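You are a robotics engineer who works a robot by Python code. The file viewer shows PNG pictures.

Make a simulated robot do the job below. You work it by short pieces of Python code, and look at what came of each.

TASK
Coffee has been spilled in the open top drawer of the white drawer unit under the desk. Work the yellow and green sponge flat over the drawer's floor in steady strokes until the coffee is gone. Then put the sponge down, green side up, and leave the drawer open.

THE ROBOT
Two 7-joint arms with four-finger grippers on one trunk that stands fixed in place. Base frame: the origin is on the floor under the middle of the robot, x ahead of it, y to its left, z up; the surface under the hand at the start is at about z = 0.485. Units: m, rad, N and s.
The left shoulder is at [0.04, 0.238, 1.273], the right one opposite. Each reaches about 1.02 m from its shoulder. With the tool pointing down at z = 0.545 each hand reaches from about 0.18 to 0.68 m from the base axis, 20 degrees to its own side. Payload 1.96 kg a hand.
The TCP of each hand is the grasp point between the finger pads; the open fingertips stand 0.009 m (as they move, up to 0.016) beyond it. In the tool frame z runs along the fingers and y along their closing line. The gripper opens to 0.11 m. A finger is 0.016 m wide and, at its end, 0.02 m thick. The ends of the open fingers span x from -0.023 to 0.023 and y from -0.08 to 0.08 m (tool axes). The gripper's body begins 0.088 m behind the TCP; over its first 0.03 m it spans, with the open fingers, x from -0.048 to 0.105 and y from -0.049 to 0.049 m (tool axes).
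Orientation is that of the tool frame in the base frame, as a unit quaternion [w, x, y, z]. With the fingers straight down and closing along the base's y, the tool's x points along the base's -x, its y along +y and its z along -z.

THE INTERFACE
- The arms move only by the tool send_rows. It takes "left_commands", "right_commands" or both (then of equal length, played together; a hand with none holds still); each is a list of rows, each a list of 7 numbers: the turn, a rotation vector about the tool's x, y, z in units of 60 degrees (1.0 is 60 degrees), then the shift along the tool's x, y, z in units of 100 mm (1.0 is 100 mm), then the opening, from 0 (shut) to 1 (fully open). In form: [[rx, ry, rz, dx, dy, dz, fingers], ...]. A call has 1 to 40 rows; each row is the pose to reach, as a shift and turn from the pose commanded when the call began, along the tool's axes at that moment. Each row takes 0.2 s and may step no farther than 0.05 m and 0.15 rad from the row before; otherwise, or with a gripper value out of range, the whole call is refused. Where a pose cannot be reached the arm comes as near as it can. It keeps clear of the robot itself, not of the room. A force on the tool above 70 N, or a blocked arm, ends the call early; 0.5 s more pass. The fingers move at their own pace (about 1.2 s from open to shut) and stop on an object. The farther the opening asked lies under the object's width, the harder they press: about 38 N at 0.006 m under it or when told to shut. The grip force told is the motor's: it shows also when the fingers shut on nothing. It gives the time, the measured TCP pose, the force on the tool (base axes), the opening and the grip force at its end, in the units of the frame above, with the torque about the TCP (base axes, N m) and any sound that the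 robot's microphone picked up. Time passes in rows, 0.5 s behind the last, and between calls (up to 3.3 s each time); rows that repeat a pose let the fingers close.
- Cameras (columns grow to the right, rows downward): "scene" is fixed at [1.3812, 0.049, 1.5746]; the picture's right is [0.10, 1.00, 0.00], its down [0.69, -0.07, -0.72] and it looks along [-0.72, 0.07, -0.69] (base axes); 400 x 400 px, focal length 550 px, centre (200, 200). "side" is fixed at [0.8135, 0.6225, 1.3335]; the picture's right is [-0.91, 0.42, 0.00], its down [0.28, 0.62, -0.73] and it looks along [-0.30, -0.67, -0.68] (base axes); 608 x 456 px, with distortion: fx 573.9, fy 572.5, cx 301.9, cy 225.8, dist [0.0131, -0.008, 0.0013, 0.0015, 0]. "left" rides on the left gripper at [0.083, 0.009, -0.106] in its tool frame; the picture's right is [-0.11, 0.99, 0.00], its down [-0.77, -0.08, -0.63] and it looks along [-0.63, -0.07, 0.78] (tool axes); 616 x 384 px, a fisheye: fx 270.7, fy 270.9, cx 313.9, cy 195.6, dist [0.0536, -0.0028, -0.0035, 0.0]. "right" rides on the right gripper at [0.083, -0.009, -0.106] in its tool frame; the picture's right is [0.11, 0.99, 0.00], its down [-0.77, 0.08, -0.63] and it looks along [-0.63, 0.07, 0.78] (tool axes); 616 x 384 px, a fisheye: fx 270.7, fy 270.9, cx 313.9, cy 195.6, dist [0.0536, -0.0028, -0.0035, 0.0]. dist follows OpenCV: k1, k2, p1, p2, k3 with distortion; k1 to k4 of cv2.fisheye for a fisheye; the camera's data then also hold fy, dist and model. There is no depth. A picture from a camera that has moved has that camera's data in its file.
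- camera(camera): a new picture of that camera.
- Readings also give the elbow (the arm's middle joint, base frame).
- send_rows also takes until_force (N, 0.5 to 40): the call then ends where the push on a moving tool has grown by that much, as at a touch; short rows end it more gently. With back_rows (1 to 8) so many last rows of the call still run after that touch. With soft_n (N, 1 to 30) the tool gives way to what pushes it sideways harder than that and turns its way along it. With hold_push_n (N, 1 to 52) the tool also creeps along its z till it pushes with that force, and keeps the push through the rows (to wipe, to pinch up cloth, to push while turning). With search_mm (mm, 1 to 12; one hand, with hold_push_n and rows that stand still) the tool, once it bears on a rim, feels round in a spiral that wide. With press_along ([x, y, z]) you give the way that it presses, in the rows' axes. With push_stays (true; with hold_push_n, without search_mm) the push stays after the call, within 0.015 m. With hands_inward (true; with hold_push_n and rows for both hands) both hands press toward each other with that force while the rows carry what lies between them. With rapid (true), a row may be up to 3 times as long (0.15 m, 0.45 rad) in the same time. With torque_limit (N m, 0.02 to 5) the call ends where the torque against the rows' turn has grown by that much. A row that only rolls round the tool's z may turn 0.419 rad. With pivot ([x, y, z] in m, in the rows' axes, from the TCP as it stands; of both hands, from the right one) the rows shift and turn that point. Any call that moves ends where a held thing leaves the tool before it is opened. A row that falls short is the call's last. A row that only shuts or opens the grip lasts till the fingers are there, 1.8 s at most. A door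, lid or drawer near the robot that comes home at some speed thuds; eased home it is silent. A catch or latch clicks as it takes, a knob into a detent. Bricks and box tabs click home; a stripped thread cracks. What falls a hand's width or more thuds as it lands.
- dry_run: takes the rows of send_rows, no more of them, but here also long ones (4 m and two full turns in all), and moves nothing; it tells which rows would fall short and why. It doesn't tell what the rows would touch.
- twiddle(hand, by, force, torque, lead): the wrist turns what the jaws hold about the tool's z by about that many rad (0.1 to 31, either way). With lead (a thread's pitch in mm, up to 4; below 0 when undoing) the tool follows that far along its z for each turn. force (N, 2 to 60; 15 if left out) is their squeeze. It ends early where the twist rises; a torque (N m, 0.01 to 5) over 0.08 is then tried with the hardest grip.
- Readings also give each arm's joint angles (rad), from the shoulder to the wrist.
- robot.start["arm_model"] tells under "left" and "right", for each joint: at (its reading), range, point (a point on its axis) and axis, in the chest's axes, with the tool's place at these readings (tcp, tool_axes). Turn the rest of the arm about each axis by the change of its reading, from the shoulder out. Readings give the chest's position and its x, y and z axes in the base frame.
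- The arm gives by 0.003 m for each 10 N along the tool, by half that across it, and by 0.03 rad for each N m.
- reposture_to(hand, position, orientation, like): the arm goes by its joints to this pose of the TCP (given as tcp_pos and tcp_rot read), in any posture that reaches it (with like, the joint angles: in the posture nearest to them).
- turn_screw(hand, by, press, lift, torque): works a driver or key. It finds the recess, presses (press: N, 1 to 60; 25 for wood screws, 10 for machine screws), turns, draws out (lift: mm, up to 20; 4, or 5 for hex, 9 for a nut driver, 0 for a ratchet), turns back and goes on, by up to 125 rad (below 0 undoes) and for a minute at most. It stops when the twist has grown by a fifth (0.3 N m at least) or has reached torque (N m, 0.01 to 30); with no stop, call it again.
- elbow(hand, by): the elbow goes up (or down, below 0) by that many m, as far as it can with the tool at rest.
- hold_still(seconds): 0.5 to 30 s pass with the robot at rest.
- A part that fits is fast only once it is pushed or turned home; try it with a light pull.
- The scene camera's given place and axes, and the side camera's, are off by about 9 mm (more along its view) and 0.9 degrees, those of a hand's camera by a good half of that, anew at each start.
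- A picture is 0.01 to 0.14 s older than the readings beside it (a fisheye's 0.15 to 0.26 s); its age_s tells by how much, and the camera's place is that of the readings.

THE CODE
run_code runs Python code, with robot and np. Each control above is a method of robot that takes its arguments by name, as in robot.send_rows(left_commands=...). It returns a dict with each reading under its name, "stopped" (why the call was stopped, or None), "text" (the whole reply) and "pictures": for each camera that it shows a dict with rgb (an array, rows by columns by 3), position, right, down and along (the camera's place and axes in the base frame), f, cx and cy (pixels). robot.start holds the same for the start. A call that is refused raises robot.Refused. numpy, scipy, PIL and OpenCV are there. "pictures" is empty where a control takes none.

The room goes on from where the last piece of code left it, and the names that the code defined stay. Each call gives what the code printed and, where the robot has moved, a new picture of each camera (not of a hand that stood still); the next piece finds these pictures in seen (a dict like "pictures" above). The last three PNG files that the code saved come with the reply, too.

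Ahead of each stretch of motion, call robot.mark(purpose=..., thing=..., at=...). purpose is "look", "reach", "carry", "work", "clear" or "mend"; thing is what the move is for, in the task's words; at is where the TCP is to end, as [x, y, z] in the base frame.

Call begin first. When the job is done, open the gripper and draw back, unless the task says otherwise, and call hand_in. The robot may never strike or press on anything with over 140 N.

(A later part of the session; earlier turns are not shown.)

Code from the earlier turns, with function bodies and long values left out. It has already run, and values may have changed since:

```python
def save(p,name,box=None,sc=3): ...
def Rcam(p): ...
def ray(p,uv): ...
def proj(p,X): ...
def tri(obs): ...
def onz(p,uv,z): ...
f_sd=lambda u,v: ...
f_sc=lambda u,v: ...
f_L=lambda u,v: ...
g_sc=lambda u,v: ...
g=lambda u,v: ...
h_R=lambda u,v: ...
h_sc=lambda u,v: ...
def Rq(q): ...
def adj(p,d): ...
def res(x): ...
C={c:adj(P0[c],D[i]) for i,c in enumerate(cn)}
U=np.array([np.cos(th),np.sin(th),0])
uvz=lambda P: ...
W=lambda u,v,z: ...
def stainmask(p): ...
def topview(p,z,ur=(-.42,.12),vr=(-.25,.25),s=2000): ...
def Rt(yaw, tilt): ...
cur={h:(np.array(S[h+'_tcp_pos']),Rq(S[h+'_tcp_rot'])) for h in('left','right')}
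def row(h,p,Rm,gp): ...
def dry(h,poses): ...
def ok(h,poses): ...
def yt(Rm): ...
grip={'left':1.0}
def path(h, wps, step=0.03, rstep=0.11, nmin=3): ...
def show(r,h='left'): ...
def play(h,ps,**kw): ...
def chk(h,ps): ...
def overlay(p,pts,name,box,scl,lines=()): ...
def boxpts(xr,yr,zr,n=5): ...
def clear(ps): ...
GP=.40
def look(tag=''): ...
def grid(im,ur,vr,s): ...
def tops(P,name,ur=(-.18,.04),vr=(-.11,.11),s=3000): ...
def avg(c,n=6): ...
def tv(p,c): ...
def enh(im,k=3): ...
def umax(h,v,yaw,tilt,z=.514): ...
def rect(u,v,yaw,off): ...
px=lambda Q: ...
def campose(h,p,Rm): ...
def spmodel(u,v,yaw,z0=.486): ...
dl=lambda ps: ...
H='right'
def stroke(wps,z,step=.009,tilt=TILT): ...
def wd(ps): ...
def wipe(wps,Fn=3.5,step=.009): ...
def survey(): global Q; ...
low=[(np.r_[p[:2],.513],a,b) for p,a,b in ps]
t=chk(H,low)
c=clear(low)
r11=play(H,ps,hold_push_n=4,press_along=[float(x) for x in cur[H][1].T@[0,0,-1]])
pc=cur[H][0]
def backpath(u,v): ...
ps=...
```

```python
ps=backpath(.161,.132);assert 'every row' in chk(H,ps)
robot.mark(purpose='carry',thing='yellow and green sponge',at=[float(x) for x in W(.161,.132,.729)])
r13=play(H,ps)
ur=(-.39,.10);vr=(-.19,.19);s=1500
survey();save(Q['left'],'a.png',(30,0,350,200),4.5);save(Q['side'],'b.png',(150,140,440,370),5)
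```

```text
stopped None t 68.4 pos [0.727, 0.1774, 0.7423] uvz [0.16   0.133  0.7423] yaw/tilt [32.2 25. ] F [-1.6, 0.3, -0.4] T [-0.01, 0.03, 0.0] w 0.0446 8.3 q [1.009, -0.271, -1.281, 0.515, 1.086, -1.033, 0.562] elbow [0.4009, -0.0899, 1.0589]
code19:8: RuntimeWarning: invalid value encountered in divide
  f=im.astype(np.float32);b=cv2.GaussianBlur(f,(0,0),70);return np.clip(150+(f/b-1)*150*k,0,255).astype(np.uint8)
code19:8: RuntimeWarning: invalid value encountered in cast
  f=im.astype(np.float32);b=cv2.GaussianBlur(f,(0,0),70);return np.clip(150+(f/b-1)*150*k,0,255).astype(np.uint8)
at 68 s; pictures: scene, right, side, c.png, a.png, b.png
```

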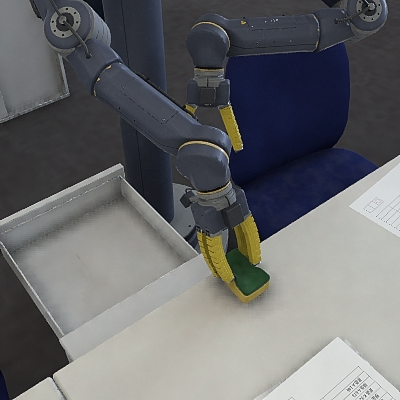

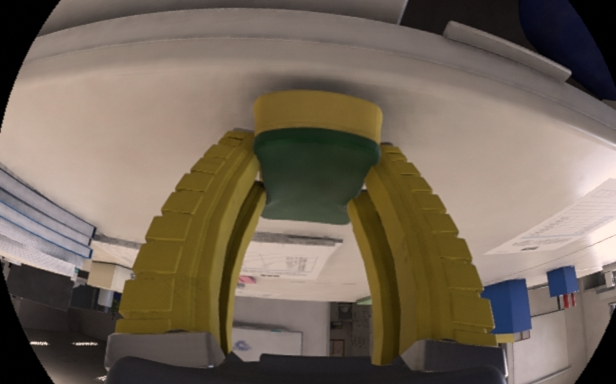

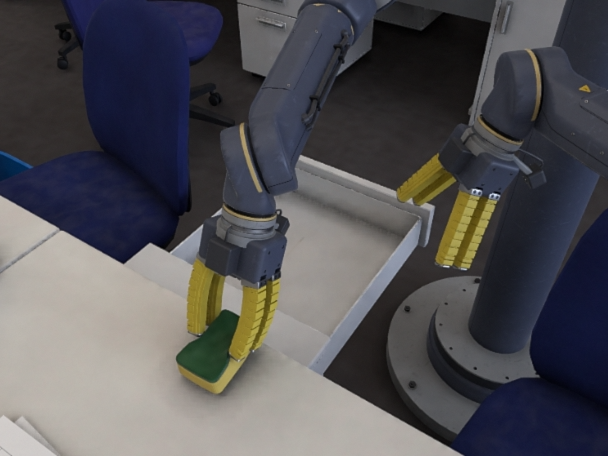

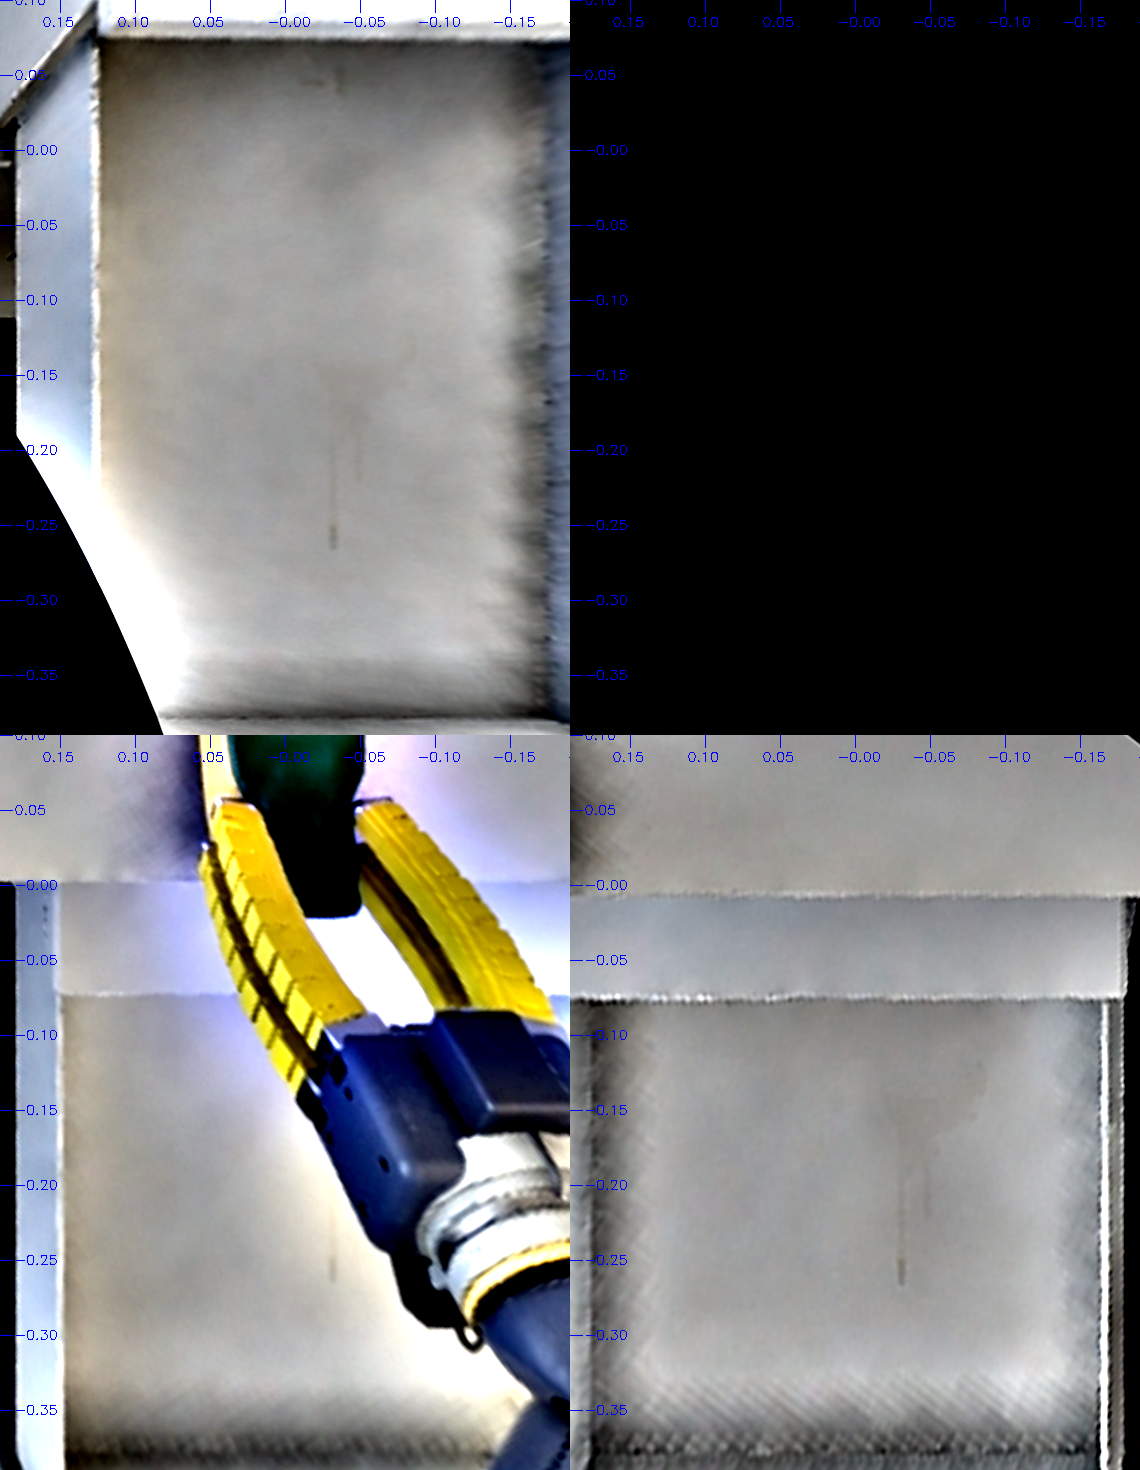

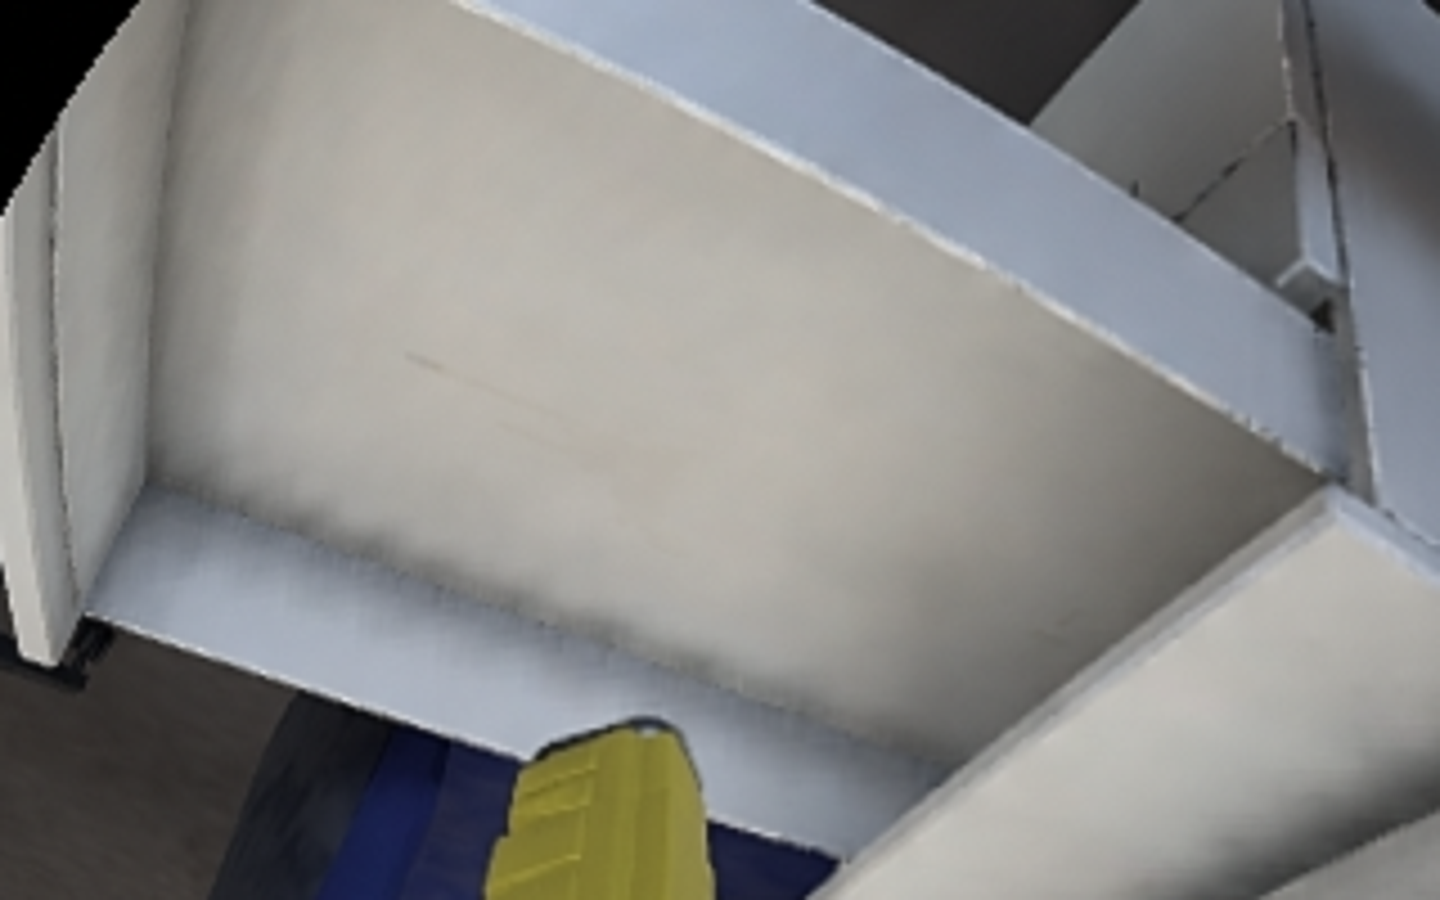

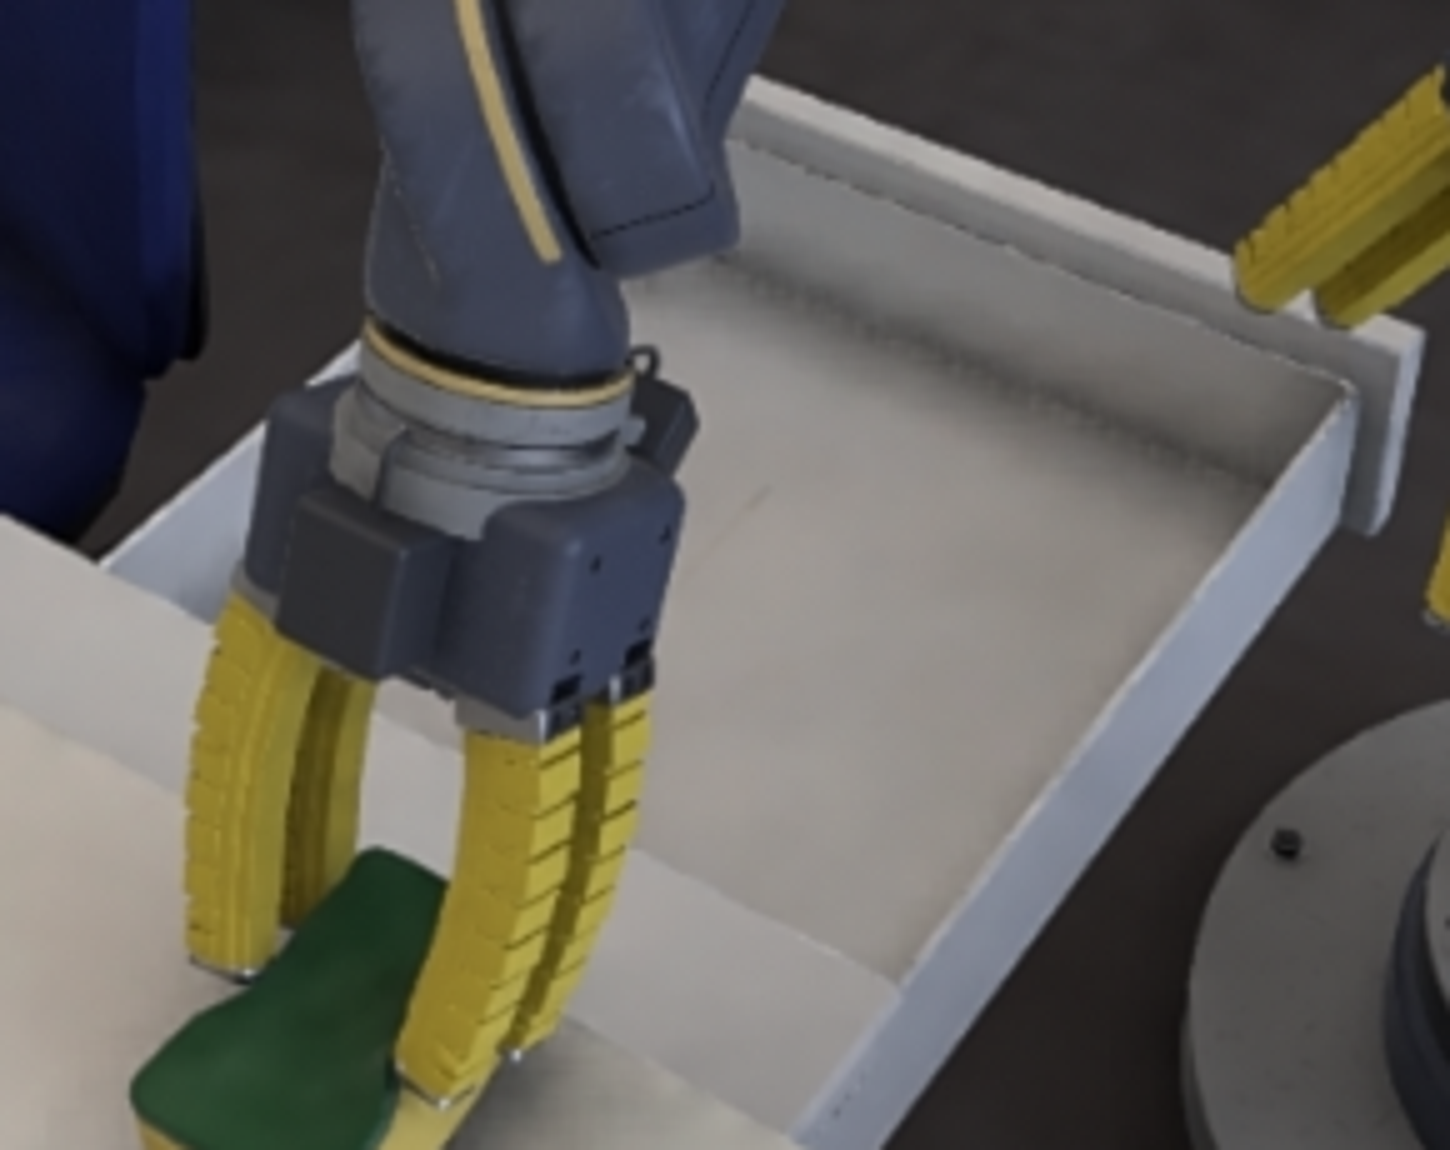

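```python
a=cur[H][0];Rm=Rt(32.3,25)
r14=play(H,[(np.r_[a[:2],z],Rm,GP) for z in(.737,.733,.730,.7285)],until_force=4)
pc,Rc=cur[H]
out=W(.07,.09,.85)
grip[H]=.8
ps=[(pc,Rc,.8)]+path(H,[(pc+[0,0,.04]-.012*U,32.3,25,.9),(out,30,25,1)],step=.03)
t=chk(H,ps);print(t,dl(ps));assert 'every row' in t and dl(ps)>.04
robot.mark(purpose='clear',thing='yellow and green sponge',at=[float(x) for x in out])
r15=play(H,ps);print(r15['text'].split('chest axes')[1])
Q={c:avg(c,3) for c in('left','side','scene')}
save(Q['left'],'a.png',(30,0,350,200),4);save(Q['side'],'b.png',(120,140,440,440),4);save(Q['scene'],'c.png',(0,140,320,380),4)
```

```text
stopped stopped in row 4 (right hand): the force on the tool changed by as much as was asked; the commanded pose now lies on the row's line, as far along as the tool got t 70.0 pos [0.728, 0.1763, 0.7302] uvz [0.1603 0.1315 0.7302] yaw/tilt [32.2 25. ] F [-0.6, -0.2, 2.4] T [0.02, -0.01, -0.02] w 0.0451 8.6 q [1.005, -0.309, -1.272, 0.412, 1.086, -0.969, 0.489] elbow [0.3908, -0.0735, 1.0625]
every row is in reach 0.1459097919642089
stopped None t 73.2 pos [0.6718, 0.0954, 0.8475] uvz [0.0696 0.093  0.8475] yaw/tilt [30.1 25.1] F [1.4, 0.7, 0.7] T [-0.02, 0.03, 0.0] w 0.1099 0.0 q [1.0, 0.105, -1.253, 1.356, 1.168, -1.55, 1.082] elbow [0.4175, -0.2508, 1.0427]
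: [[1.0, 0.0, 0.0], [0.0, 1.0, 0.0], [0.0, 0.0, 1.0]]
at 73 s; pictures: scene, right, side, a.png, b.png, c.png
```

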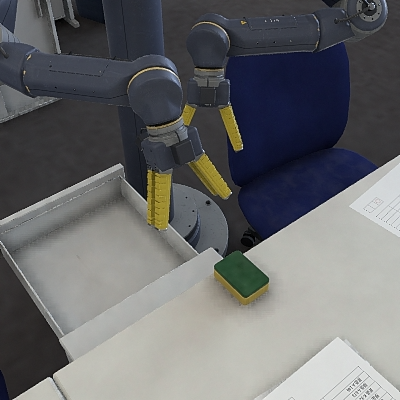

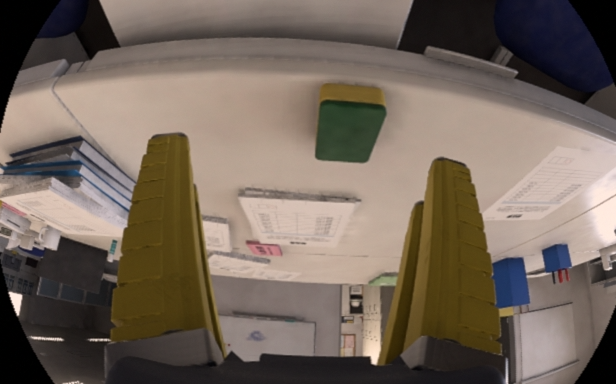

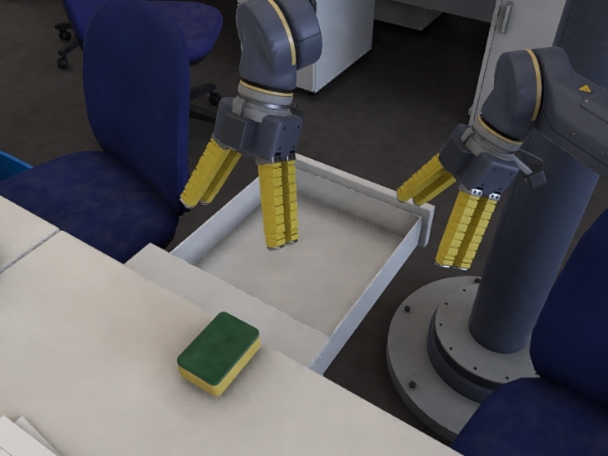

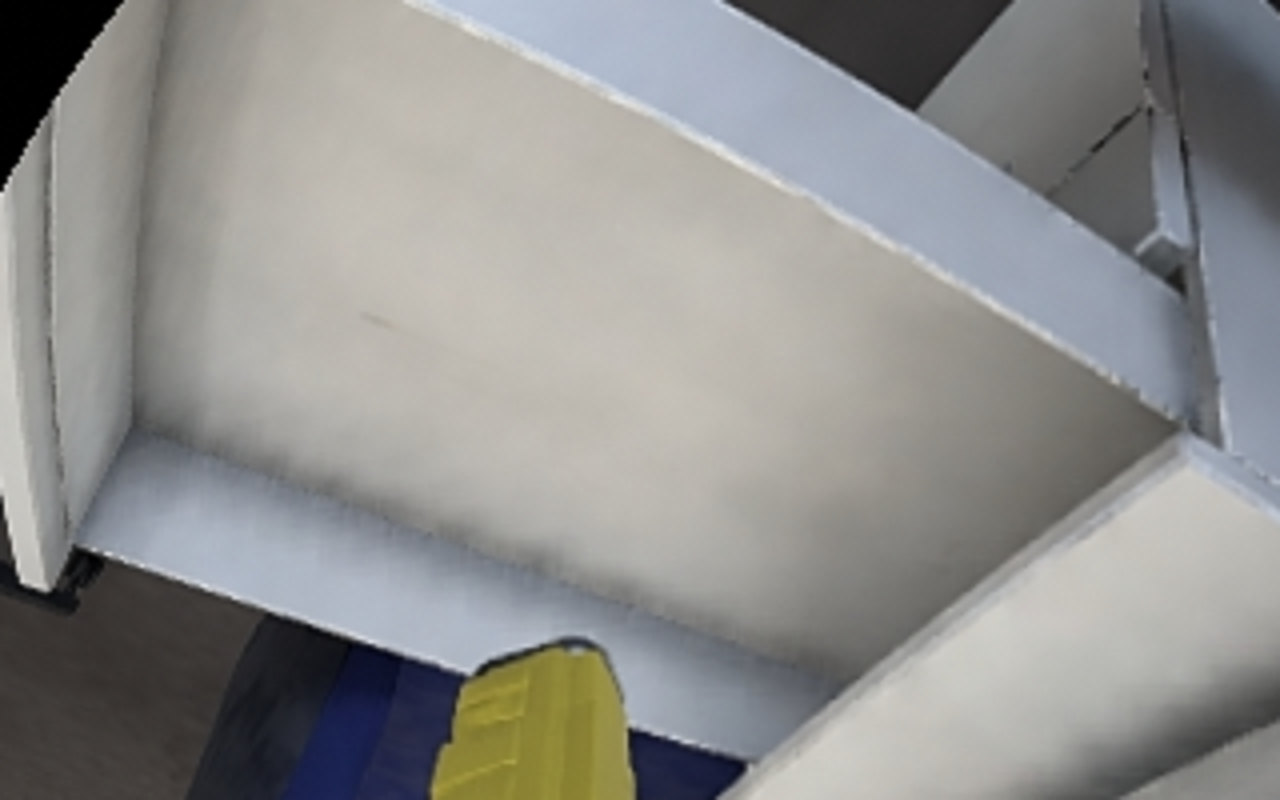

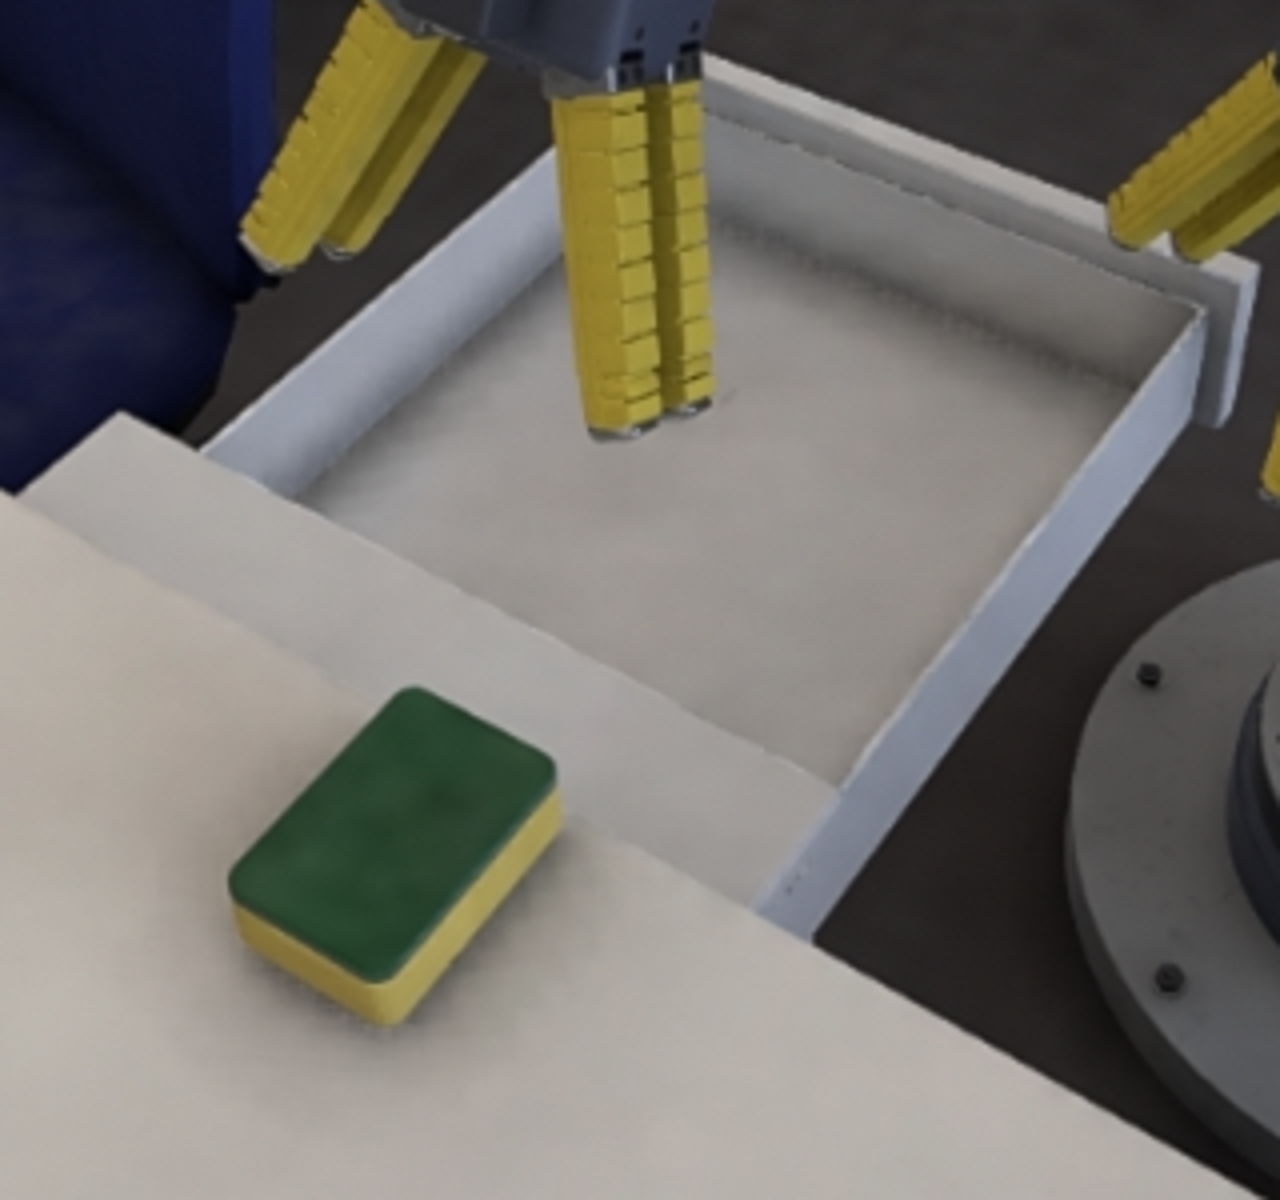

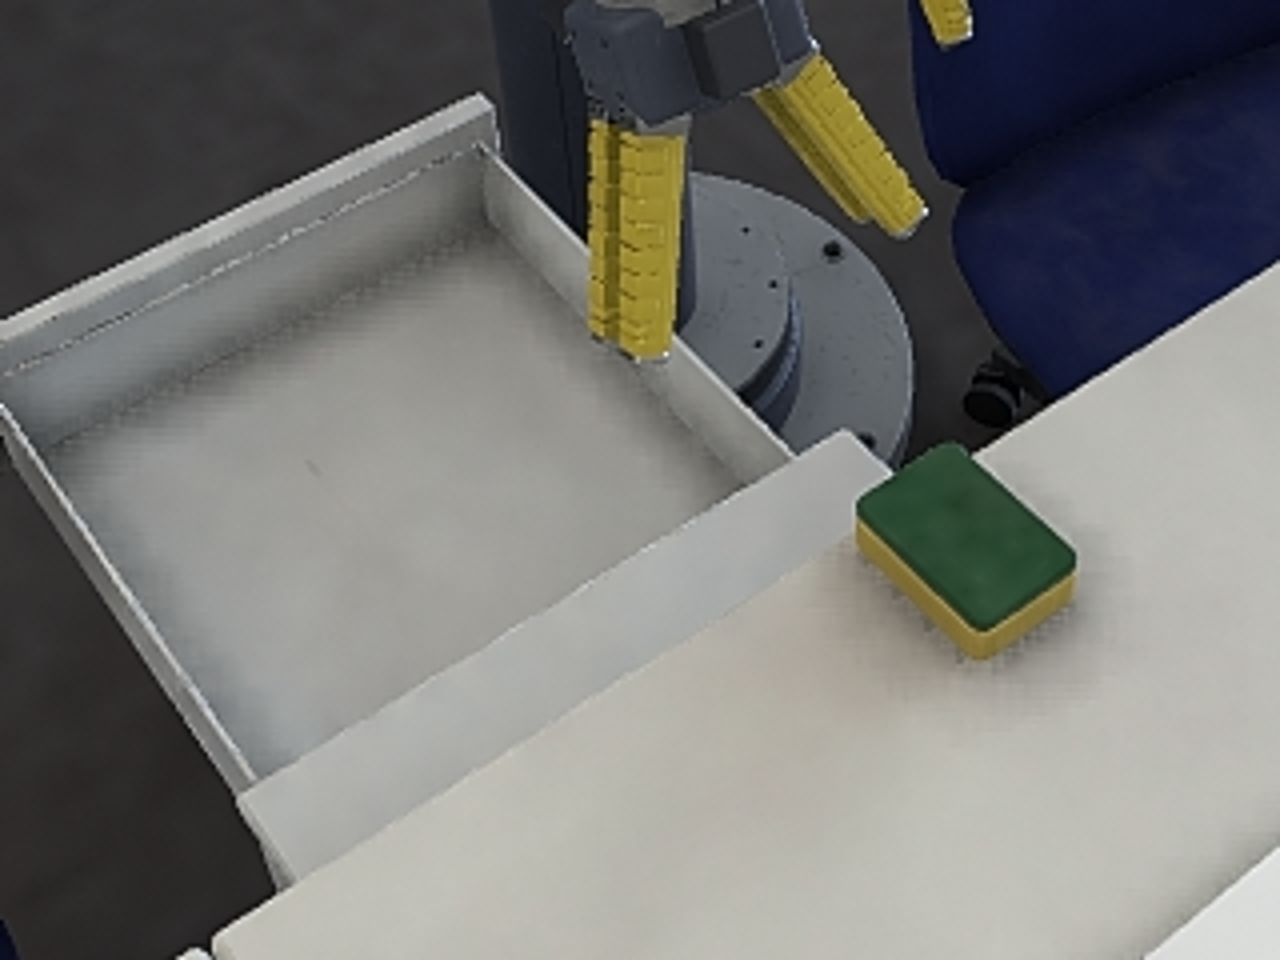

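Request:
hand_in()

```text
Handed in.
```

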